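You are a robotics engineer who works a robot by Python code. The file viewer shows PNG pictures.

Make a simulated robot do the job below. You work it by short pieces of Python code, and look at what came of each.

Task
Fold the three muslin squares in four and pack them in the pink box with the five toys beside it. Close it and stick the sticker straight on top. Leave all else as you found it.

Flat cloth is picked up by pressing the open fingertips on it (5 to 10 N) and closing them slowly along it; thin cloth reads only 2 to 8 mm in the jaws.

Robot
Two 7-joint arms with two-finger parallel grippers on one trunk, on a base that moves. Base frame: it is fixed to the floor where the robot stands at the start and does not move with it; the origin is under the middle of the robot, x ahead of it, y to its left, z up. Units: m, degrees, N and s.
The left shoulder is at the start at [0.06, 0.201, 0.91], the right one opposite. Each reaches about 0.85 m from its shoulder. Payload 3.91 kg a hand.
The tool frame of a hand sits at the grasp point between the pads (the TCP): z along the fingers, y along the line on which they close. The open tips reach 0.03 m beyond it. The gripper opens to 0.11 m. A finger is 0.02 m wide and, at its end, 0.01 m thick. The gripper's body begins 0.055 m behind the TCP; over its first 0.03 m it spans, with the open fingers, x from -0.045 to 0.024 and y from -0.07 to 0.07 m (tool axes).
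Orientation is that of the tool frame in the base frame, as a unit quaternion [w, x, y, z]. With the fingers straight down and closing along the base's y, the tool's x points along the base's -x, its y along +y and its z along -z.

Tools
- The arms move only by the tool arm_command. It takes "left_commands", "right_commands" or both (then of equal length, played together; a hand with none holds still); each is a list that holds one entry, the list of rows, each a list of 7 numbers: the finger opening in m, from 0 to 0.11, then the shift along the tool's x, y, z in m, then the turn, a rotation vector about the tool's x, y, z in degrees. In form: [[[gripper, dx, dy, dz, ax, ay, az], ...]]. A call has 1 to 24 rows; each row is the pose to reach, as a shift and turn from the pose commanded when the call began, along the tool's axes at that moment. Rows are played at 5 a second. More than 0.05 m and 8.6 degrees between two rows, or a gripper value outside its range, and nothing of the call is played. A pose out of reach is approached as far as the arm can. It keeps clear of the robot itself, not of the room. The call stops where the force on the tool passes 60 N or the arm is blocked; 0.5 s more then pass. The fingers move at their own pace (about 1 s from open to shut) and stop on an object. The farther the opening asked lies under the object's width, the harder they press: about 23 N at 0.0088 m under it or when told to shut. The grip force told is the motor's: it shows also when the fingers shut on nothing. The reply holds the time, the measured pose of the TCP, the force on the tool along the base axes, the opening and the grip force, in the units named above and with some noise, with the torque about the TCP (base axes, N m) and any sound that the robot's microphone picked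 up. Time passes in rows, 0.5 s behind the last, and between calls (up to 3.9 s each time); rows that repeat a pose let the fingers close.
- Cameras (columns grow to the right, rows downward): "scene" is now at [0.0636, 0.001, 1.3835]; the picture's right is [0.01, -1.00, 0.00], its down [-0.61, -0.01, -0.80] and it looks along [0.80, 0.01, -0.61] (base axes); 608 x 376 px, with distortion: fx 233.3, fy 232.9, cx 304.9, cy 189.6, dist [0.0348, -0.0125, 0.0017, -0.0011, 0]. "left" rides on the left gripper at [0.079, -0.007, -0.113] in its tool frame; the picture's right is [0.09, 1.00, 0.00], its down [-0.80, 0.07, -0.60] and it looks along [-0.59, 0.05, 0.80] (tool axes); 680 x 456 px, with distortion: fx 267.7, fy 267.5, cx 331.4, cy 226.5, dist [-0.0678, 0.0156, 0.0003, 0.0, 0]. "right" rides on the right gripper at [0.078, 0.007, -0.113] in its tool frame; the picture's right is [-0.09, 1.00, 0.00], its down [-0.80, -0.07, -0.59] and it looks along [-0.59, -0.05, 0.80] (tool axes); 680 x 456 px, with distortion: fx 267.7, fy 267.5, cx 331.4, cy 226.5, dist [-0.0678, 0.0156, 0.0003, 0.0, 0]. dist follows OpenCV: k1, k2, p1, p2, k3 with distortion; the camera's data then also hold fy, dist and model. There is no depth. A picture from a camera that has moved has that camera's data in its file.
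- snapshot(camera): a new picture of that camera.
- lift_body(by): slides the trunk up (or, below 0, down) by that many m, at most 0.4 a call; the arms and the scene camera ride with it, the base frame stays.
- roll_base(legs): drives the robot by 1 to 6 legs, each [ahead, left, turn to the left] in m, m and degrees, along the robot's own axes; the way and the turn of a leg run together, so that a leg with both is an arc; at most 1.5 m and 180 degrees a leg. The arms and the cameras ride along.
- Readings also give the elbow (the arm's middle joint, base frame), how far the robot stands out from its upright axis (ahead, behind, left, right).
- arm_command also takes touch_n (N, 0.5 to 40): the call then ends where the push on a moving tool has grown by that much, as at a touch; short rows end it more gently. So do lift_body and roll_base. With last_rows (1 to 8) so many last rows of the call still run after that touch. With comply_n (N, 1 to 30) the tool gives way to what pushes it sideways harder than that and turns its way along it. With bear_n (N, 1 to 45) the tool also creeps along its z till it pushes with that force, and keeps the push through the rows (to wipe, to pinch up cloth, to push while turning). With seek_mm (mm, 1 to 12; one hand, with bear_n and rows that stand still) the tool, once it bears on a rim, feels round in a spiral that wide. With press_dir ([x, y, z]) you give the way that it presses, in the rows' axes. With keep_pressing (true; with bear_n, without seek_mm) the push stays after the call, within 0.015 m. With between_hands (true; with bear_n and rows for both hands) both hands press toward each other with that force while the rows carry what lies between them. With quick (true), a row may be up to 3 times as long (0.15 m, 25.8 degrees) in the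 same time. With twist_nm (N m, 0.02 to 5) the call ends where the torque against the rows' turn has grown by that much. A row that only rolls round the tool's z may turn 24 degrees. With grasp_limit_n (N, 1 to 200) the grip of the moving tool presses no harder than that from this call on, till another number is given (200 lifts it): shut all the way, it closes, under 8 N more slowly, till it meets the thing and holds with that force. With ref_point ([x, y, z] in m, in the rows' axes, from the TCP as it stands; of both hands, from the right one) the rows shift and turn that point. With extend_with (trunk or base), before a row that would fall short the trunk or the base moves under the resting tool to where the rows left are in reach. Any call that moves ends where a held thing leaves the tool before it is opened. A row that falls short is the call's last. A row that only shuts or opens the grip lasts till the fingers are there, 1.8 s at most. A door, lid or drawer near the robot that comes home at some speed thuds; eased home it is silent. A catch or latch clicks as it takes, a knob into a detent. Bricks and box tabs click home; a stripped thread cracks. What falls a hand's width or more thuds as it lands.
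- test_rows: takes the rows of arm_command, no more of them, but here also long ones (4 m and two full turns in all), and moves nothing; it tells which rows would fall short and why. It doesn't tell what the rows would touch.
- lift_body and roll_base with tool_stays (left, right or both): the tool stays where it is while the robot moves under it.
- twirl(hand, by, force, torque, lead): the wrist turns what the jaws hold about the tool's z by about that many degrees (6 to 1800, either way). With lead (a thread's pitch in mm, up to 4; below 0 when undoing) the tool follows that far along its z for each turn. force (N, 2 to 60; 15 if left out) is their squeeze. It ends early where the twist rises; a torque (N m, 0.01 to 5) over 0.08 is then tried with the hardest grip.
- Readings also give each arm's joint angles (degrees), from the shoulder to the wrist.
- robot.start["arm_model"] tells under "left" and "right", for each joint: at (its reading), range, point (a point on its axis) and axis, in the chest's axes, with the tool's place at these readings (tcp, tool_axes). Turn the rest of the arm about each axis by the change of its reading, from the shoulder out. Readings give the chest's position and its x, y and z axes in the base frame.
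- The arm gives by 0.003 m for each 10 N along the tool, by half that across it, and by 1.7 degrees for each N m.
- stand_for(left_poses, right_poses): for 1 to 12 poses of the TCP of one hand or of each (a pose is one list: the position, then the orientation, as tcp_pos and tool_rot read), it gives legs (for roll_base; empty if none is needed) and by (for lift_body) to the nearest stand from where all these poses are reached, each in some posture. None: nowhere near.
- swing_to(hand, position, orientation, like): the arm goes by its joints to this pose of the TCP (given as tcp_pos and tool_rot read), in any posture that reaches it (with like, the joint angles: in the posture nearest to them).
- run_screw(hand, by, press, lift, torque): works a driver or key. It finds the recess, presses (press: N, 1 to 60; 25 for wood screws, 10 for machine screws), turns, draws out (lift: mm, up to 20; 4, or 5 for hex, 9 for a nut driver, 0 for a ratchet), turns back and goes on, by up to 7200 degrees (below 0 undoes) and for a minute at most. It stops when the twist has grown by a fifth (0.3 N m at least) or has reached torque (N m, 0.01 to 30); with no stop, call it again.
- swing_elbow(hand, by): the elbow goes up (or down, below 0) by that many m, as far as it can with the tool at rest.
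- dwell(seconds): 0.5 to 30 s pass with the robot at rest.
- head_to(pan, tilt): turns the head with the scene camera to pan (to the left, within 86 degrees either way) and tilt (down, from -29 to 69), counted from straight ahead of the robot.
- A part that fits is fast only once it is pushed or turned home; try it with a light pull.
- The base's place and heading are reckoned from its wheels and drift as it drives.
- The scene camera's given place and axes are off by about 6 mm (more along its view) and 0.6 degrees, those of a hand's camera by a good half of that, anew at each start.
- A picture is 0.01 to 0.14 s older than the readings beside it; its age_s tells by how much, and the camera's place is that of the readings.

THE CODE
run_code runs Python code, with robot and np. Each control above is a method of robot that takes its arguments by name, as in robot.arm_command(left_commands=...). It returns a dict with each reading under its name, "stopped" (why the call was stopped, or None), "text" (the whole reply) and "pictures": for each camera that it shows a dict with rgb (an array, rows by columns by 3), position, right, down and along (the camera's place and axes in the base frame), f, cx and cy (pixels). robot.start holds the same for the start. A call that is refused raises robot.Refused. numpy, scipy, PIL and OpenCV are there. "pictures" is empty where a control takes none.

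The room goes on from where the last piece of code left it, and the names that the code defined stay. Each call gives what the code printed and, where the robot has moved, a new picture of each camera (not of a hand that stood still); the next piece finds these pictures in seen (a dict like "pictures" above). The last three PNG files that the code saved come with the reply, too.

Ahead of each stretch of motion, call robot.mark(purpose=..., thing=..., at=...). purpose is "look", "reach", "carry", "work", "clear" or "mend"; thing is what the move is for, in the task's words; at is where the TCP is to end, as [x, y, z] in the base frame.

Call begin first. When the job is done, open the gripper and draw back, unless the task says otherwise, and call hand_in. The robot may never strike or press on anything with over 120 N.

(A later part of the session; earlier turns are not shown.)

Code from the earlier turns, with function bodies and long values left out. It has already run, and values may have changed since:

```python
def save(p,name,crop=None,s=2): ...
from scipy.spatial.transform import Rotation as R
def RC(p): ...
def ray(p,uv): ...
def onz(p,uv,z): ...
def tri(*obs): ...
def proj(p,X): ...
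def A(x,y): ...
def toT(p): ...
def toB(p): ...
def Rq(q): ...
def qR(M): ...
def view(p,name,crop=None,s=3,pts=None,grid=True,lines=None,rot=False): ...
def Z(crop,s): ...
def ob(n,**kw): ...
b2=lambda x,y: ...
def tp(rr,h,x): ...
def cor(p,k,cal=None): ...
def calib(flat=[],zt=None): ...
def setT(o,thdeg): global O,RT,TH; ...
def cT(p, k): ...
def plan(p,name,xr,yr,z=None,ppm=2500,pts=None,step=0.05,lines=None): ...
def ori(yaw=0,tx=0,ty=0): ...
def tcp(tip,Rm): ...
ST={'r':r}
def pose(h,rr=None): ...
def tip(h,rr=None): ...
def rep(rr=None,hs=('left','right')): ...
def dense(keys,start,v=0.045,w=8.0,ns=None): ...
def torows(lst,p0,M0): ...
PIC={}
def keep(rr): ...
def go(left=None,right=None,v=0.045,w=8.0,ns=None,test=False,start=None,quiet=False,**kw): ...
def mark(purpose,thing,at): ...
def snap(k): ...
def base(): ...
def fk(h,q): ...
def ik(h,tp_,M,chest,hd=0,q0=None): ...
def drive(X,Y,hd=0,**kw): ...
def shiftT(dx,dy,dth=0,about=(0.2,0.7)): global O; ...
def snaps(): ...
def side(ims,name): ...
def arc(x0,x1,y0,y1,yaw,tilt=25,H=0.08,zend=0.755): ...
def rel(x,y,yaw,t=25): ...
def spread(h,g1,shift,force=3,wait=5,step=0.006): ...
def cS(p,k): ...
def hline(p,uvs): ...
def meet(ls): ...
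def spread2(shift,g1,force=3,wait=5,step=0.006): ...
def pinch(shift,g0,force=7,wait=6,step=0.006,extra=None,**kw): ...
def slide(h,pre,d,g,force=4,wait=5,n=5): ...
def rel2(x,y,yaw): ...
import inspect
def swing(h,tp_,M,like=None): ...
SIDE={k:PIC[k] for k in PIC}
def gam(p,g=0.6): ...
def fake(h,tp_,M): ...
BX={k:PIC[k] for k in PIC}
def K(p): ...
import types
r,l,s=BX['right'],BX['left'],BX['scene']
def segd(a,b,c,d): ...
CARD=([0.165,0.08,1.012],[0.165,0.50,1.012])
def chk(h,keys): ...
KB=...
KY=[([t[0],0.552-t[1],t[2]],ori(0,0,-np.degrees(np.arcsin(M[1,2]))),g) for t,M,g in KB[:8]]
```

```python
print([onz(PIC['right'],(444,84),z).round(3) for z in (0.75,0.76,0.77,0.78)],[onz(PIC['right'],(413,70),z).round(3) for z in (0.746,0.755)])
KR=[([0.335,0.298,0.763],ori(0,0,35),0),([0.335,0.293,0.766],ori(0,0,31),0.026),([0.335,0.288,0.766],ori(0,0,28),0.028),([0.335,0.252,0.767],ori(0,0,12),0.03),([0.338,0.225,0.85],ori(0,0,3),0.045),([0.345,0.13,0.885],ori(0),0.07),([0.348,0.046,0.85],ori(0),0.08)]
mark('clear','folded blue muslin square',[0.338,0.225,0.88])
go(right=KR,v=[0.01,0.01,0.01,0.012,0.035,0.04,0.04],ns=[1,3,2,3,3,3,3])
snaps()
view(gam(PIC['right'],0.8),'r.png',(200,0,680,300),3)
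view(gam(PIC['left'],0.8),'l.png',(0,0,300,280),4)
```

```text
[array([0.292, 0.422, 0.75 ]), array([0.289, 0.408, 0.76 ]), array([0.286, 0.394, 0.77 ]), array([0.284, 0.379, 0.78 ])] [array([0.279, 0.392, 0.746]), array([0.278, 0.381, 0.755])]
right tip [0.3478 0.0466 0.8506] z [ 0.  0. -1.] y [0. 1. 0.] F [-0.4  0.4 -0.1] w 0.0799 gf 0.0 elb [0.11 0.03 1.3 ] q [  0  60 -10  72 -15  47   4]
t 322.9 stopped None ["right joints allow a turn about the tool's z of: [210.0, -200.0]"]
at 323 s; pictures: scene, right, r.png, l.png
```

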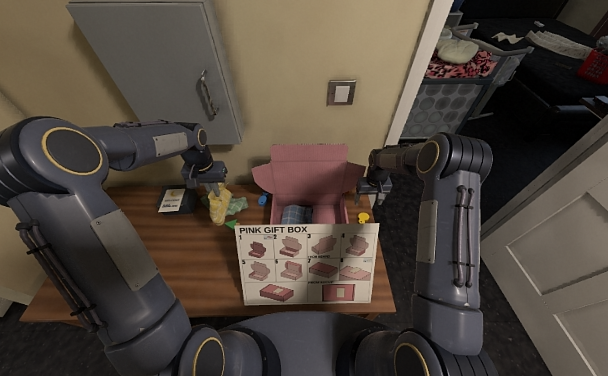

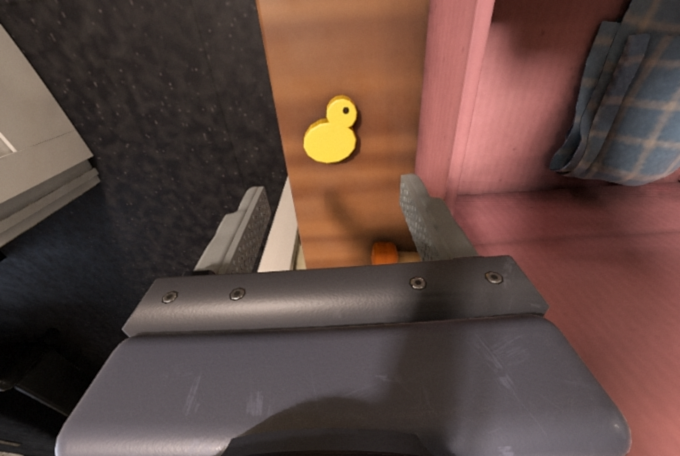

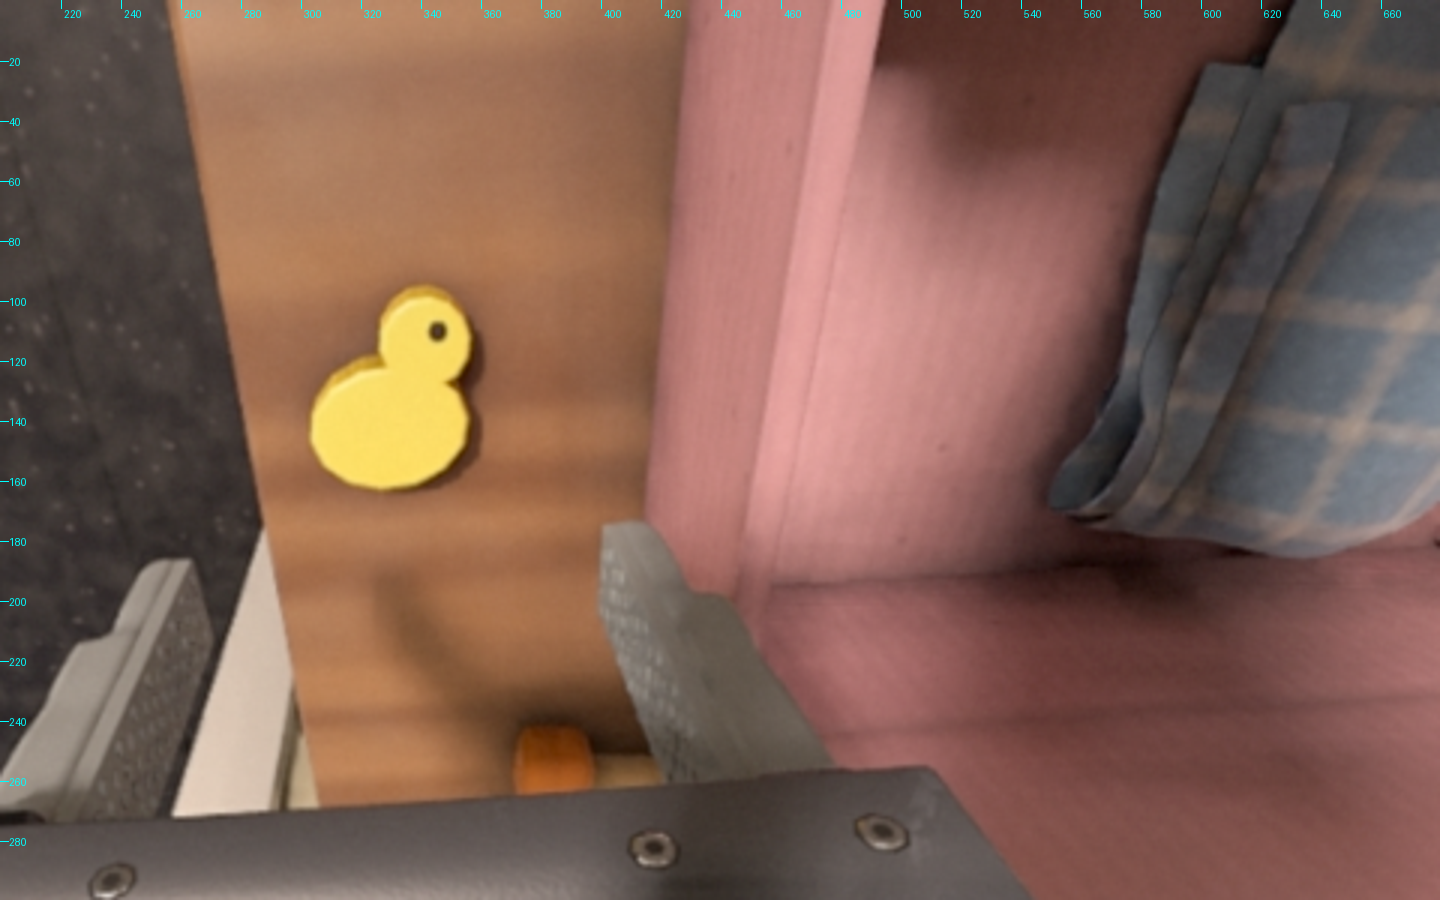

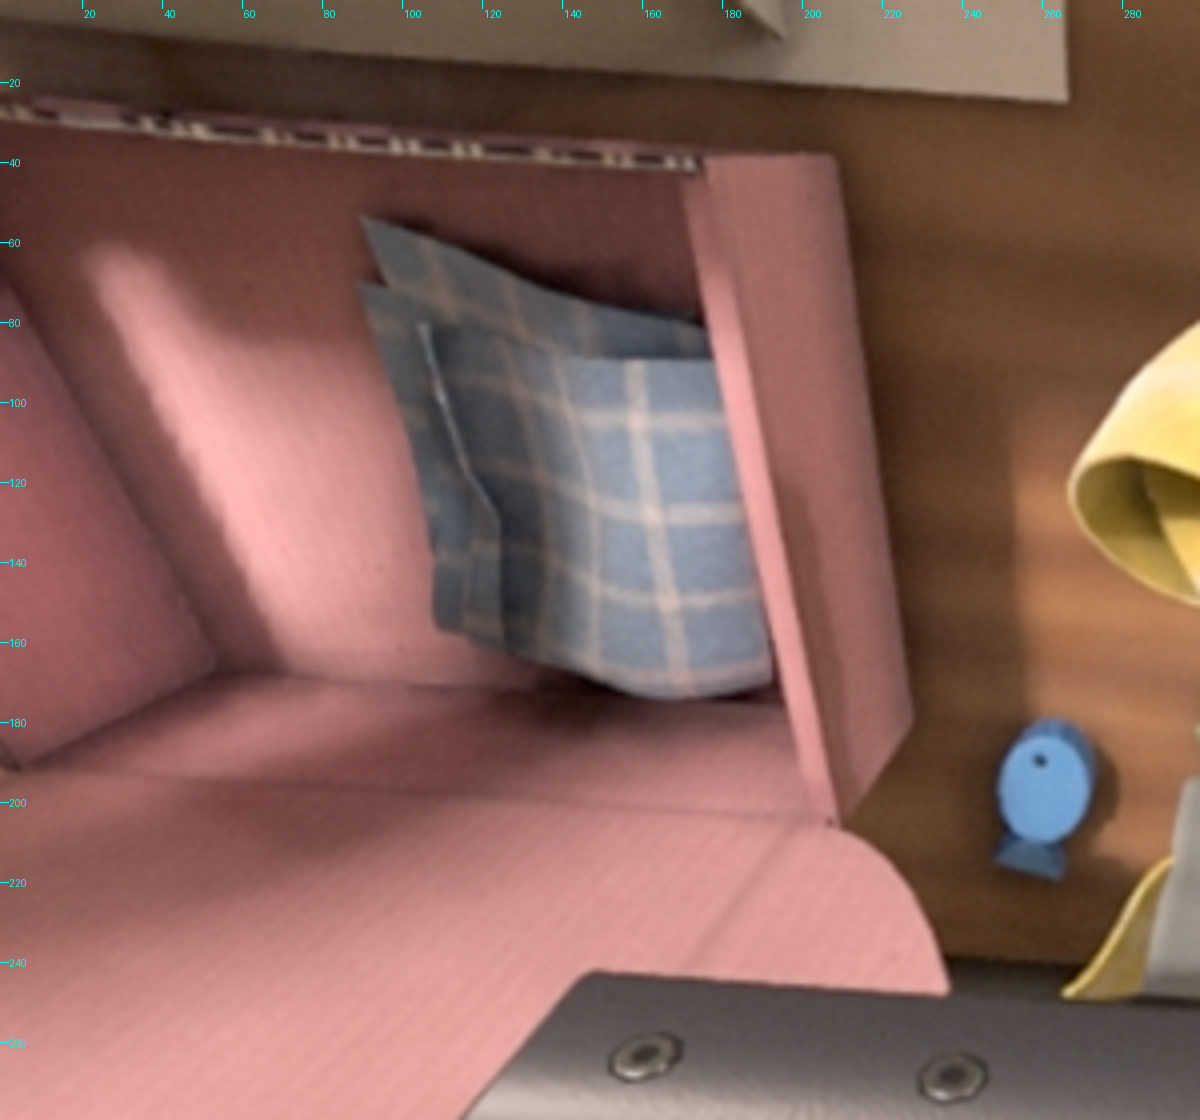

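```python
r=PIC['right']
print('duck eye',tri((r,(345.5,110)),(BX['right'],(244.5,101))))
for uv in [(303,142),(356,140),(329,162.5),(329,142),(341,97)]: print(uv,onz(r,uv,0.756).round(4))
print('mallet',[onz(r,uv,0.755).round(3) for uv in [(372,255),(397,255),(384,242),(418,255)]])
DK=onz(r,(329.5,141),0.756)
KY=[([0.32,0.40,0.98],ori(0,0,-10),0),([0.338,0.215,0.95],ori(0,0,-28),0),([0.338,0.19,0.865],ori(0,0,-33),0),([0.338,0.20,0.825],ori(0,0,-35),0),([0.338,0.225,0.792],ori(0,0,-35),0),([0.338,0.25,0.772],ori(0,0,-35),0)]
zs=[0.85,0.82,0.79,0.77,0.755,0.746]
KD=[([DK[0],DK[1],z],ori(0),0.075) for z in zs]
mark('carry','folded yellow muslin square',tcp(KY[-1][0],KY[-1][1]))
go(left=KY,right=KD,v=[0.04,0.04,0.03,0.02,0.015,0.012])
snaps()
a=view(gam(PIC['left'],0.8),'lr.png',(100,0,500,300),2); b=view(PIC['right'],'lr.png',(150,0,550,300),2); side([a,b],'lr.png')
view(gam(PIC['scene'],0.8),'s.png',(220,130,410,260),7)
```

```text
duck eye (array([0.3221, 0.0597, 0.7553]), [0.0003, 0.0003])
(303, 142) [0.3454 0.0203 0.756 ]
(356, 140) [0.3479 0.0674 0.756 ]
(329, 162.5) [0.3669 0.0415 0.756 ]
(329, 142) [0.3475 0.0434 0.756 ]
(341, 97) [0.3112 0.0567 0.756 ]
mallet [array([0.487, 0.081, 0.755]), array([0.49 , 0.111, 0.755]), array([0.468, 0.095, 0.755]), array([0.492, 0.136, 0.755])]
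left tip [0.3379 0.2493 0.772 ] z [-0.   -0.57 -0.82] y [-0.    0.82 -0.57] F [-0.2 -0.2  0.1] w 0.0034 gf 22.8 elb [0.17 0.55 1.17] q [ 7 82 20 66 -8 33  4]
right tip [0.3469 0.043  0.7461] z [-0. -0. -1.] y [ 0.  1. -0.] F [-0.2  0.4  0.1] w 0.0739 gf 0.1 elb [0.14 0.03 1.22] q [  4  74 -11  65 -15  40   3]
t 327.7 stopped None ["left joints allow a turn about the tool's z of: [200.0, -200.0]", "right joints allow a turn about the tool's z of: [200.0, -200.0]"]
at 328 s; pictures: scene, right, left, lr.png, s.png
```

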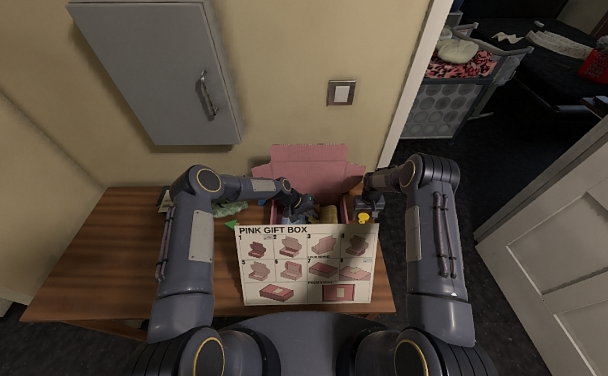

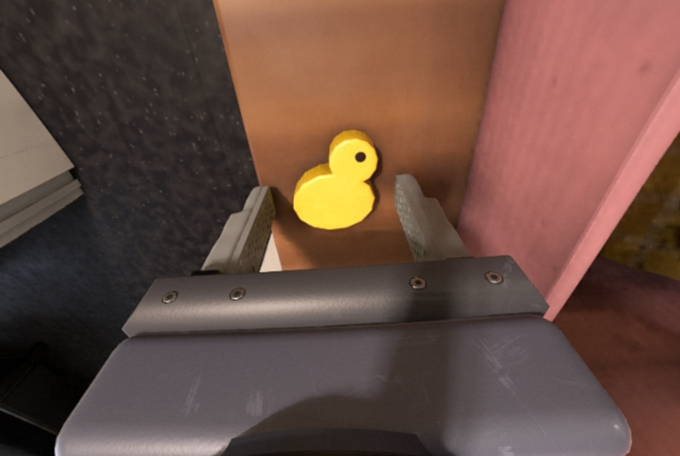

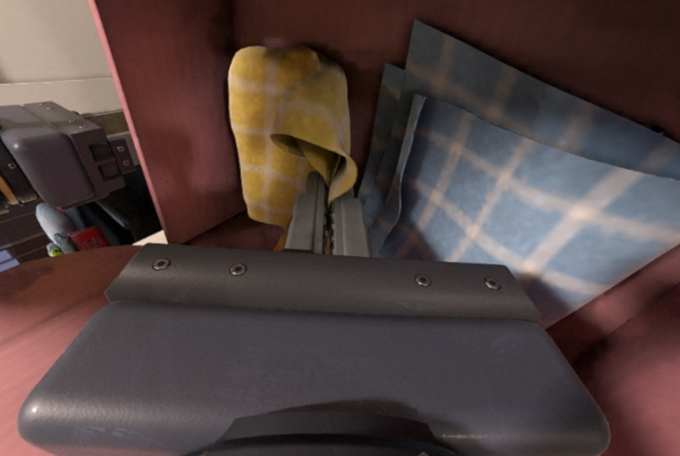

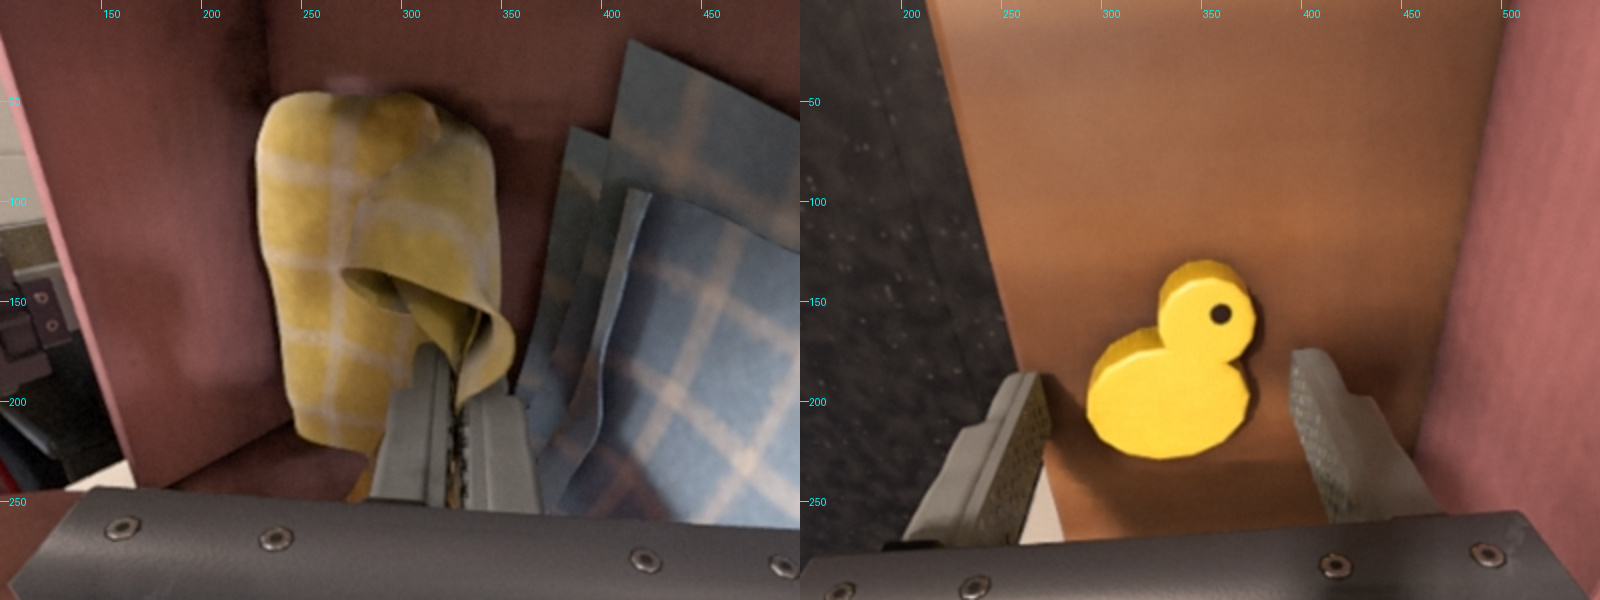

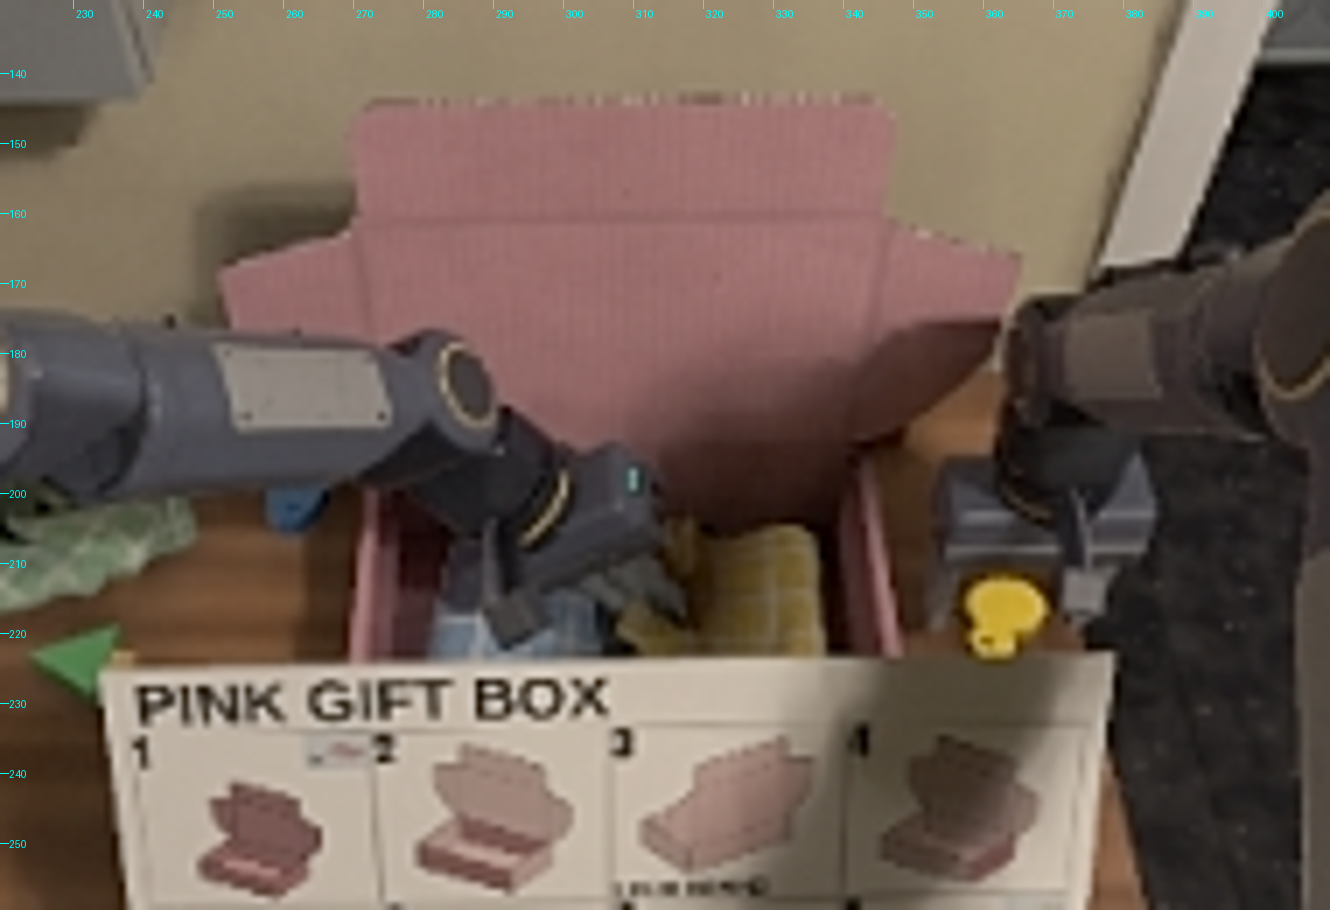

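```python
KL=[([0.338,0.258,0.768],ori(0,0,-38),0),([0.338,0.262,0.773],ori(0,0,-35),0.026),([0.338,0.266,0.775],ori(0,0,-32),0.028),([0.338,0.305,0.779],ori(0,0,-14),0.03),([0.338,0.33,0.86],ori(0,0,-3),0.05),([0.335,0.48,0.89],ori(0),0.08),([0.33,0.59,0.85],ori(0),0.1)]
d0=[DK[0],DK[1],0.746]
KD=[(d0,ori(0),0.06),(d0,ori(0),0.03),(d0,ori(0),0.03),(d0,ori(0),0.03),([DK[0],DK[1],0.79],ori(0),0.03),([DK[0]-0.005,DK[1]+0.015,0.87],ori(0),0.03),([0.335,0.14,0.885],ori(0),0.03)]
mark('clear','folded yellow muslin square',[0.338,0.33,0.89])
go(left=KL,right=KD,v=[0.01,0.01,0.01,0.012,0.035,0.04,0.04],ns=[1,3,2,3,3,3,3])
snaps()
a=view(gam(PIC['left'],0.8),'lr.png',None,1.2); b=view(gam(PIC['right'],0.8),'lr.png',None,1.2); side([a,b],'lr.png')
plan(gam(PIC['right'],0.8),'p.png',(0.2,0.46),(0.1,0.45),z=0.755,ppm=3500)
```

```text
left tip [0.329  0.5904 0.8494] z [ 0. -0. -1.] y [ 0.  1. -0.] F [-0.   0.2  0.1] w 0.1003 gf 0.1 elb [0.11 0.6  1.31] q [  9  55  -8  78 -19  44   2]
right tip [0.3346 0.1403 0.8849] z [-0.  0. -1.] y [0. 1. 0.] F [-0.3  0.4 -0.3] w 0.0466 gf 22.8 elb [0.1  0.08 1.33] q [-11  58  -9  76 -16  49  15]
t 332.3 stopped None ["left joints allow a turn about the tool's z of: [200.0, -220.0]", "right joints allow a turn about the tool's z of: [200.0, -210.0]"]
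at 332 s; pictures: scene, right, left, lr.png, p.png
```

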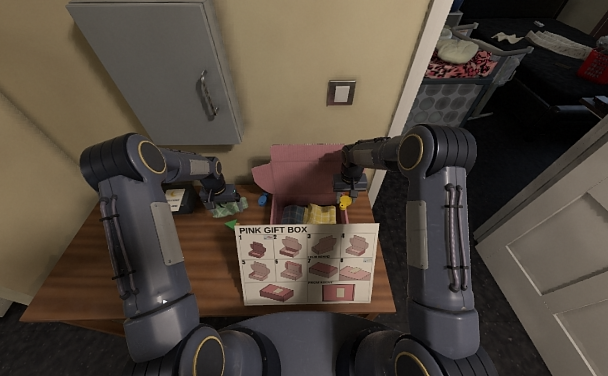

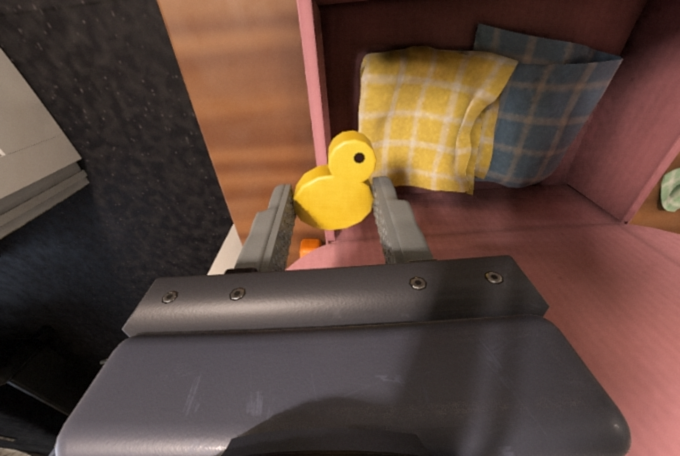

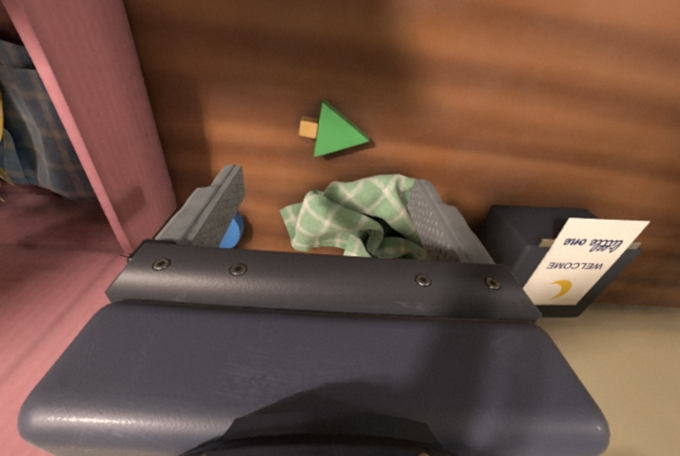

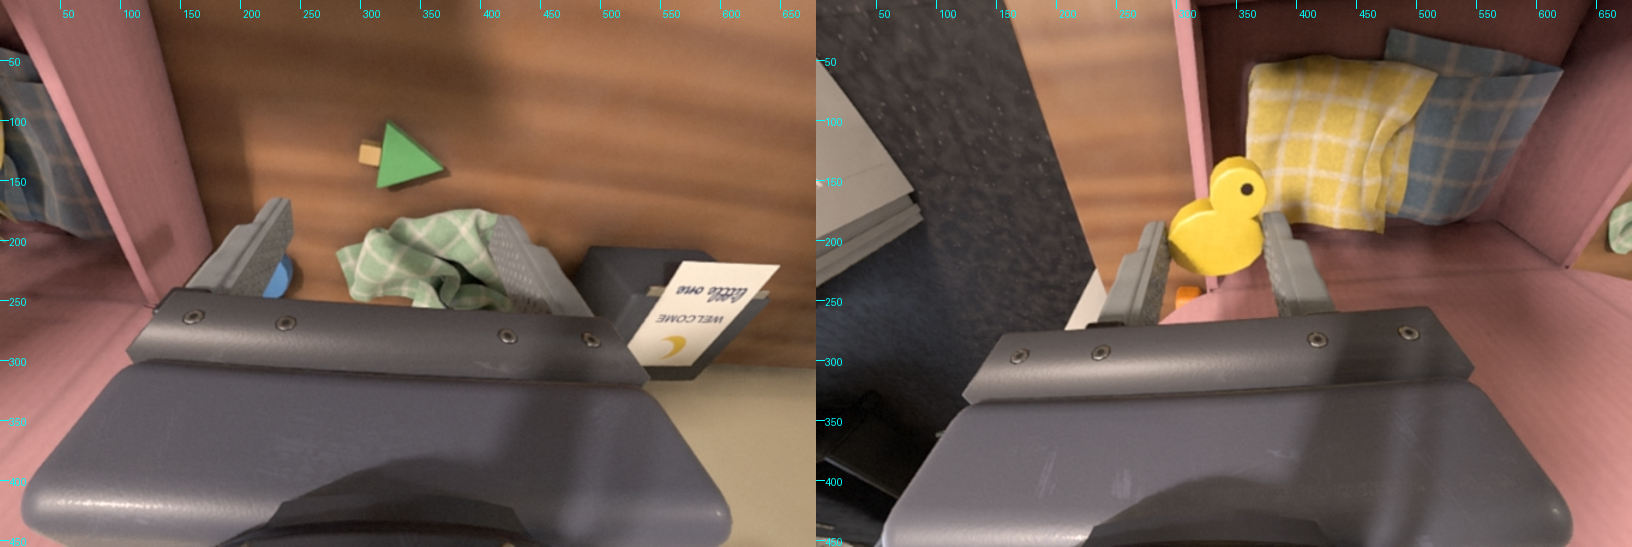

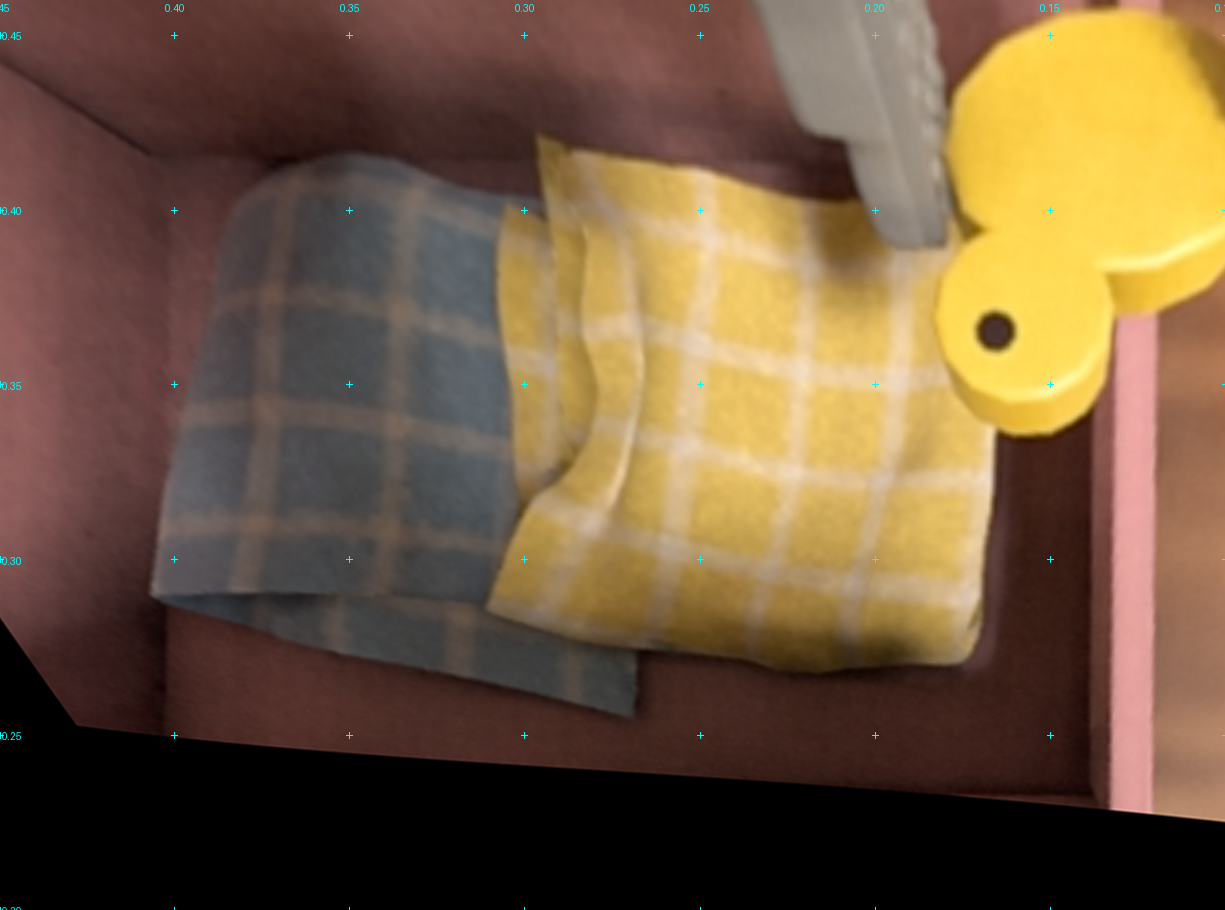

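```python
l=PIC['left']; GRN=[l]
tt=[onz(l,uv,0.755) for uv in [(299,127),(369,140),(323,101),(315,156)]]; print(np.round(tt,4))
c_=(tt[0]+tt[1])/2; d_=tt[1]-tt[0]; yw=np.degrees(np.arctan2(-d_[0],d_[1])); print(c_,yw,np.linalg.norm(d_))
T0=[c_[0],c_[1],0.7455]
KL=[([c_[0],c_[1],0.81],ori(yw),0.09),([c_[0],c_[1],0.775],ori(yw),0.085),(T0,ori(yw),0.082),(T0,ori(yw),0.045),(T0,ori(yw),0.045),([c_[0],c_[1]-0.005,0.83],ori(yw),0.045),([0.34,0.52,0.88],ori(yw),0.045)]
d1=[0.318,0.195,0.762]
KD=[([0.32,0.19,0.845],ori(0),0.03),([0.318,0.195,0.79],ori(0),0.03),(d1,ori(0),0.03),(d1,ori(0),0.058),(d1,ori(0),0.06),([0.318,0.19,0.85],ori(0),0.06),([0.32,0.07,0.9],ori(0),0.06)]
mark('carry','duck toy',tcp(d1,ori(0)))
go(left=KL,right=KD,v=[0.03,0.025,0.012,0.01,0.01,0.035,0.04],ns=[2,2,3,3,2,3,3])
snaps()
a=view(gam(PIC['left'],0.8),'lr.png',None,1.2); b=view(gam(PIC['right'],0.8),'lr.png',None,1.2); side([a,b],'lr.png')
```

```text
[[0.3236 0.5634 0.755 ]
 [0.3299 0.6259 0.755 ]
 [0.3007 0.5828 0.755 ]
 [0.349  0.5786 0.755 ]]
[0.3267 0.5946 0.755 ] -5.708044947048397 0.06275391728745235
left tip [0.3404 0.5194 0.8792] z [-0.  0. -1.] y [0.1 1.  0. ] F [0.1 0.2 0. ] w 0.0629 gf 23.5 elb [0.11 0.56 1.32] q [  1  54  -6  78 -21  48   6]
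right tip [0.3206 0.0699 0.9003] z [ 0.   -0.01 -1.  ] y [-0.    1.   -0.01] F [-0.4  0.4  0. ] w 0.0612 gf 0.0 elb [0.09 0.04 1.34] q [ -5  52 -10  81 -16  48   8]
t 338.4 stopped None ["left joints allow a turn about the tool's z of: [200.0, -210.0]", "right joints allow a turn about the tool's z of: [210.0, -200.0]"]
at 338 s; pictures: scene, right, left, lr.png
```

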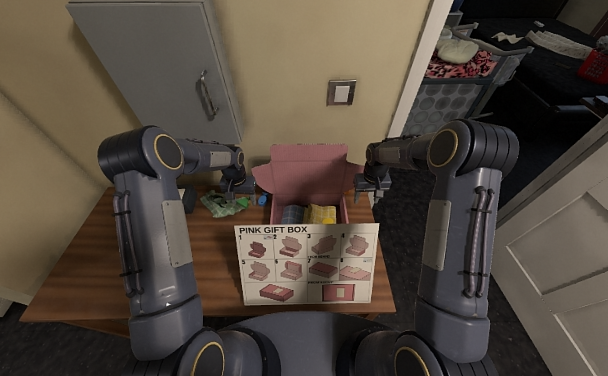

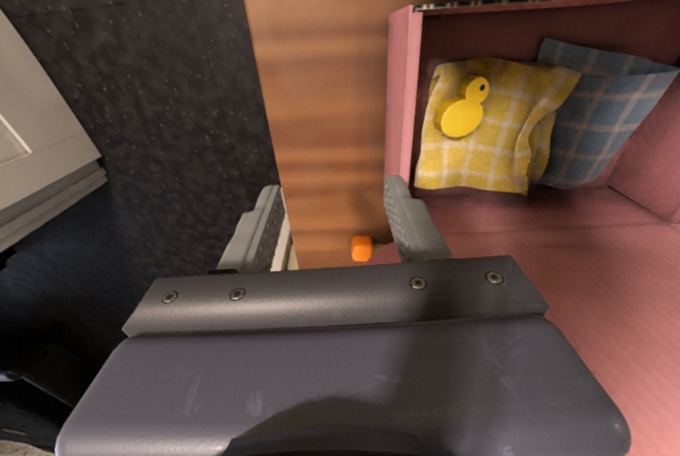

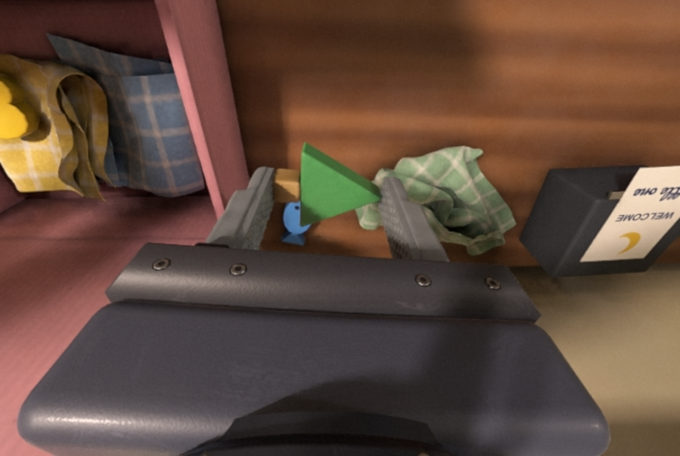

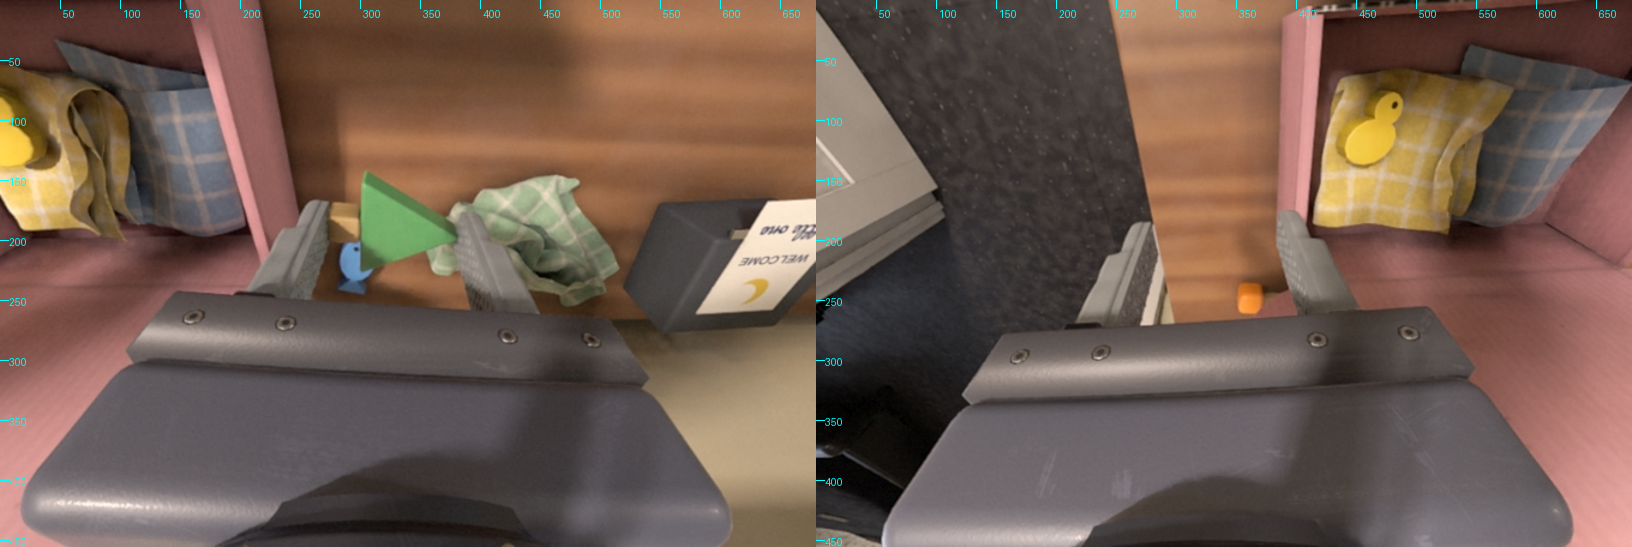

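```python
GRN.append(PIC['left'])
def onx(p,uv,x):
    o,d=ray(p,uv); return o+d*(x-o[0])/d[0]
l,r,s=BX['left'],BX['right'],BX['scene']
FS=[onz(l,uv,0.7545) for uv in [(262,183),(260.5,196),(257,217),(249,196),(272,196)]]; print(np.round(FS,4))
FLAP=np.array([onx(r,uv,0.426) for uv in [(449,150),(470,152),(490,157),(513,165),(528,177),(543,189),(498,203)]]); print(FLAP.round(3))
print('cab',tri((s,(239.5,143.5)),(SIDE['scene'],(378.5,70))), 'handle low',tri((s,(215.5,111)),(SIDE['scene'],(368,43))))
def handpts(t,M,g):
    P_=[]
    def box(x,y,z,n=7):
        P_.append(np.stack(np.meshgrid(np.linspace(*x,n),np.linspace(*y,n*2),np.linspace(*z,n)),-1).reshape(-1,3))
    for sg in(-1,1):
        box((-.01,.01),(sg*g/2,sg*(g/2+.011)),(-.02,0),3); box((-.011,.011),(sg*g/2,sg*(g/2+.018)),(-.085,-.02),4)
    box((-.045,.024),(-.07,.07),(-.115,-.085)); box((-.048,.035),(-.075,.075),(-.15,-.115))
    box((.06,.10),(-.025,.025),(-.165,-.125),4)
    a=np.linspace(0,2*np.pi,16); P_.append(np.array([[.045*np.cos(u),.045*np.sin(u),z] for u in a for z in np.linspace(-.28,-.15,8)]))
    return np.vstack(P_)@M.T+np.array(t)
from scipy.spatial import cKDTree
def poly(P_,n=25):
    P_=np.array(P_); c=P_.mean(0); out=[]
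    for a,b in zip(P_,np.roll(P_,-1,0)):
        for u in np.linspace(0,1,n):
            for w_ in np.linspace(0,1,n): out.append(c+(a+(b-a)*u-c)*w_)
    return np.array(out)
OB={'flap':poly(FLAP),'wall':poly([[.231,.427,.741],[.425,.427,.741],[.425,.427,.822],[.231,.427,.822]]),'lid':poly([[.424,.14,.82],[.424,.415,.82],[.424,.415,1.09],[.424,.14,1.09]]),
    'cab':np.vstack([poly([[.46,.51,1.045],[.46,.81,1.045],[.56,.81,1.045],[.56,.51,1.045]]),poly([[.46,.51,1.045],[.46,.81,1.045],[.46,.81,1.3],[.46,.51,1.3]])])}
def clr(t,M,g,ob=None):
    P_=handpts(t,M,g); return {k:round(float(cKDTree(v).query(P_)[0].min()),3) for k,v in (ob or OB).items()},round(float(P_[:,2].min()),3),round(float(P_[:,0].max()),3)
fc=(FS[0]+FS[2])/2; d_=FS[2]-FS[0]; print(fc,np.degrees(np.arctan2(d_[1],d_[0])),np.linalg.norm(d_))
for tx,ty in ((0,-30),(8,-30),(10,-35),(10,-40)):
    M=ori(-90-8,tx,ty); t=[fc[0],fc[1],0.7475]; print(tx,ty,clr(t,M,0.08)); chk('left',[(t,M,0)])
```

```text
[[0.4214 0.4851 0.7545]
 [0.4454 0.4809 0.7545]
 [0.4877 0.4716 0.7545]
 [0.4467 0.462  0.7545]
 [0.4441 0.4997 0.7545]]
[[0.426 0.418 0.823]
 [0.426 0.448 0.839]
 [0.426 0.47  0.866]
 [0.426 0.488 0.902]
 [0.426 0.487 0.943]
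 [0.426 0.486 0.978]
 [0.426 0.415 1.003]]
cab (array([0.4764, 0.5212, 1.0517]), [0.0007, 0.0007]) handle low (array([0.5181, 0.5817, 1.1488]), [0.0053, 0.0053])
[0.4545 0.4783 0.7545] -11.556636881672418 0.06767659515593423
0 -30 ({'flap': 0.023, 'wall': 0.048, 'lid': 0.07, 'cab': 0.033}, 0.739, 0.534)
[0.455 0.478 0.748] [  16.  100.    1.    4.    9.   77. -114.] err 3.4 elb [0.16 0.55 1.05] card-forearm 0.066
8 -30 ({'flap': 0.021, 'wall': 0.046, 'lid': 0.068, 'cab': 0.04}, 0.733, 0.519)
[0.455 0.478 0.748] [  17.   88.    2.   31.   13.   56. -121.] err 0.0 elb [0.16 0.59 1.12] card-forearm 0.124
10 -35 ({'flap': 0.03, 'wall': 0.046, 'lid': 0.075, 'cab': 0.054}, 0.73, 0.515)
[0.455 0.478 0.748] [  19.   89.    2.   31.   19.   56. -127.] err 0.0 elb [0.16 0.6  1.11] card-forearm 0.126
10 -40 ({'flap': 0.039, 'wall': 0.046, 'lid': 0.084, 'cab': 0.066}, 0.729, 0.516)
[0.455 0.478 0.748] [  21.   92.    2.   26.   23.   62. -130.] err 0.0 elb [0.16 0.6  1.09] card-forearm 0.119
at 338 s; pictures: none, as the robot has not moved
```

```python
def oril(yaw,lean):
    "closing line stays level; fingers lean away from the camera side by lean deg"
    return R.from_euler('z',yaw,degrees=True).as_matrix()@ori(0,lean,0)
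fb=FS[1]
for yw_,ln in ((-25,35),(-30,35),(-35,35),(-30,40),(-35,30)):
    M=oril(yw_,ln); t=[fb[0],fb[1],0.749]; print(yw_,ln,clr(t,M,0.06)); chk('left',[(t,M,0)])
print([clr(np.array([fb[0],fb[1],0.749])-d*oril(-30,35)[:,2],oril(-30,35),0.06) for d in (0.04,0.08,0.12)])
chk('left',[([0.375,0.22,0.763],ori(0,10),0),([0.305,0.255,0.775],ori(0,5),0)])
```

```text
-25 35 ({'flap': 0.007, 'wall': 0.008, 'lid': 0.021, 'cab': 0.127}, 0.743, 0.47)
[0.445 0.481 0.749] [ 17.  75.   6.  71. -13.   2. -33.] err 0.0 elb [0.15 0.61 1.19] card-forearm 0.115
-30 35 ({'flap': 0.009, 'wall': 0.013, 'lid': 0.027, 'cab': 0.122}, 0.743, 0.473)
[0.445 0.481 0.749] [ 19.  75.   8.  70.   7.   6. -59.] err 0.0 elb [0.15 0.62 1.19] card-forearm 0.122
-35 35 ({'flap': 0.012, 'wall': 0.016, 'lid': 0.032, 'cab': 0.115}, 0.743, 0.476)
[0.445 0.481 0.749] [ 19.  76.   6.  67.  20.  11. -76.] err 0.0 elb [0.15 0.62 1.18] card-forearm 0.127
-30 40 ({'flap': 0.017, 'wall': 0.014, 'lid': 0.035, 'cab': 0.142}, 0.743, 0.472)
[0.445 0.481 0.749] [ 26.  77.  17.  72. -10.   1. -52.] err 0.0 elb [0.14 0.65 1.17] card-forearm 0.124
-35 30 ({'flap': 0.004, 'wall': 0.015, 'lid': 0.024, 'cab': 0.095}, 0.744, 0.483)
[0.445 0.481 0.749] [ 15.  76.   3.  65.   5.  15. -57.] err 0.0 elb [0.15 0.6  1.19] card-forearm 0.129
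[({'flap': 0.02, 'wall': 0.025, 'lid': 0.047, 'cab': 0.119}, 0.776, 0.453), ({'flap': 0.037, 'wall': 0.037, 'lid': 0.059, 'cab': 0.099}, 0.809, 0.433), ({'flap': 0.052, 'wall': 0.058, 'lid': 0.08, 'cab': 0.091}, 0.842, 0.413)]
[0.375 0.22  0.763] [-21.  89.  -0.  50. -33.  44.  46.] err 0.0 elb [0.15 0.38 1.19] card-forearm 0.11
[0.305 0.255 0.775] [-21.  79.  -0.  72. -35.  38.  51.] err 0.0 elb [0.14 0.4  1.24] card-forearm 0.101
at 338 s; pictures: none, as the robot has not moved
```

```python
for yw_,ln in ((-55,35),(-60,33),(-65,33),(-70,33)):
    M=oril(yw_,ln); t=[fb[0],fb[1],0.749]; print(yw_,ln,clr(t,M,0.062)); chk('left',[(t,M,0)])
MF=oril(-62,33); F0=np.array([fb[0],fb[1],0.749]); FP=F0-0.07*MF[:,2]
t1=[0.376,0.218,0.764]
KL=[([0.345,0.36,0.885],ori(0,2),0.045),([0.365,0.225,0.85],ori(0,8),0.045),(t1,ori(0,10),0.045),(t1,ori(0,10),0.073),(t1,ori(0,10),0.074),([0.362,0.23,0.86],ori(0,6),0.07),([0.335,0.42,0.89],oril(-20,8),0.065),([0.36,0.53,0.85],oril(-50,22),0.062),(FP,MF,0.062)]
chk('left',KL); print([clr(*k) for k in KL[-3:]])
```

```text
-55 35 ({'flap': 0.02, 'wall': 0.023, 'lid': 0.054, 'cab': 0.082}, 0.743, 0.496)
[0.445 0.481 0.749] [ 19.  79.   3.  55.  23.  32. -94.] err 0.0 elb [0.15 0.61 1.17] card-forearm 0.144
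-60 33 ({'flap': 0.018, 'wall': 0.026, 'lid': 0.055, 'cab': 0.067}, 0.744, 0.502)
[0.445 0.481 0.749] [ 18.  80.   2.  51.  19.  37. -93.] err 0.0 elb [0.16 0.61 1.16] card-forearm 0.144
-65 33 ({'flap': 0.02, 'wall': 0.029, 'lid': 0.059, 'cab': 0.059}, 0.744, 0.505)
[0.445 0.481 0.749] [ 18.  82.   2.  47.  18.  42. -96.] err 0.0 elb [0.16 0.61 1.15] card-forearm 0.143
-70 33 ({'flap': 0.021, 'wall': 0.032, 'lid': 0.063, 'cab': 0.052}, 0.744, 0.508)
[0.445 0.481 0.749] [ 18.  84.   2.  42.  16.  48. -99.] err 0.0 elb [0.16 0.6  1.14] card-forearm 0.14
[0.345 0.36  0.885] [-12.  62.   0.  74. -27.  50.  32.] err 0.0 elb [0.13 0.49 1.31] card-forearm 0.196
[0.365 0.225 0.85 ] [-24.  77.   0.  57. -29.  50.  44.] err 0.0 elb [0.13 0.39 1.26] card-forearm 0.164
[0.376 0.218 0.764] [-22.  89.  -0.  49. -33.  44.  46.] err 0.0 elb [0.15 0.37 1.19] card-forearm 0.11
[0.376 0.218 0.764] [-21.  89.  -0.  49. -33.  44.  46.] err 0.0 elb [0.15 0.37 1.19] card-forearm 0.11
[0.376 0.218 0.764] [-21.  89.  -0.  49. -33.  44.  46.] err 0.0 elb [0.15 0.37 1.19] card-forearm 0.11
[0.362 0.23  0.86 ] [-23.  76.   0.  57. -27.  53.  42.] err 0.0 elb [0.13 0.4  1.26] card-forearm 0.173
[0.335 0.42  0.89 ] [ -6.  53.  -0.  87. -30.  38.   9.] err 0.0 elb [0.11 0.54 1.34] card-forearm 0.178
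[0.36 0.53 0.85] [ 17.  54.   2.  84.  -1.  28. -66.] err 0.0 elb [0.1  0.63 1.3 ] card-forearm 0.175
[0.427 0.515 0.808] [ 20.  70.   1.  60.  20.  40. -96.] err 0.0 elb [0.14 0.63 1.22] card-forearm 0.185
[({'flap': 0.036, 'wall': 0.072, 'lid': 0.053, 'cab': 0.079}, 0.889, 0.39), ({'flap': 0.066, 'wall': 0.076, 'lid': 0.119, 'cab': 0.063}, 0.846, 0.42), ({'flap': 0.031, 'wall': 0.06, 'lid': 0.079, 'cab': 0.056}, 0.802, 0.485)]
at 338 s; pictures: none, as the robot has not moved
```

```python
MF=oril(-65,33); FP=F0-0.06*MF[:,2]
KL=KL[:6]+[([0.335,0.42,0.89],oril(-28,3),0.065),([0.365,0.525,0.85],oril(-62,18),0.062),(FP,MF,0.062)]
rw=([0.29,0.0,0.93],ori(0),0.06)
mark('carry','tree toy',tcp(t1,ori(0,10)))
go(left=KL,right=[rw]*len(KL),v=[0.04,0.04,0.022,0.01,0.01,0.035,0.045,0.04,0.025],ns=[0,0,4,3,1,3,0,0,0])
snaps()
a=view(gam(PIC['left'],0.8),'lr.png',None,1.2); b=view(gam(PIC['right'],0.8),'lr.png',None,1.2); side([a,b],'lr.png')
plan(gam(PIC['left'],0.8),'p.png',(0.36,0.54),(0.40,0.58),z=0.7545,ppm=4500,step=0.02,pts=FS)
```

```text
left tip [0.4325 0.5115 0.8008] z [ 0.24 -0.49 -0.84] y [0.9  0.43 0.01] F [-0.2 -0.  -0.2] w 0.0619 gf 0.2 elb [0.11 0.69 1.16] q [ 33  75  32  56 -22  43 -77]
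right tip [0.2899 0.001  0.9289] z [ 0.  0. -1.] y [-0.01  1.    0.  ] F [-0.1  0.4  0. ] w 0.0612 gf 0.0 elb [ 0.05 -0.    1.37] q [  2  43 -10  86 -17  49   0]
t 347.4 stopped None ["left joints allow a turn about the tool's z of: [110.0, -280.0]", "right joints allow a turn about the tool's z of: [220.0, -200.0]"]
at 347 s; pictures: scene, right, left, lr.png, p.png
```

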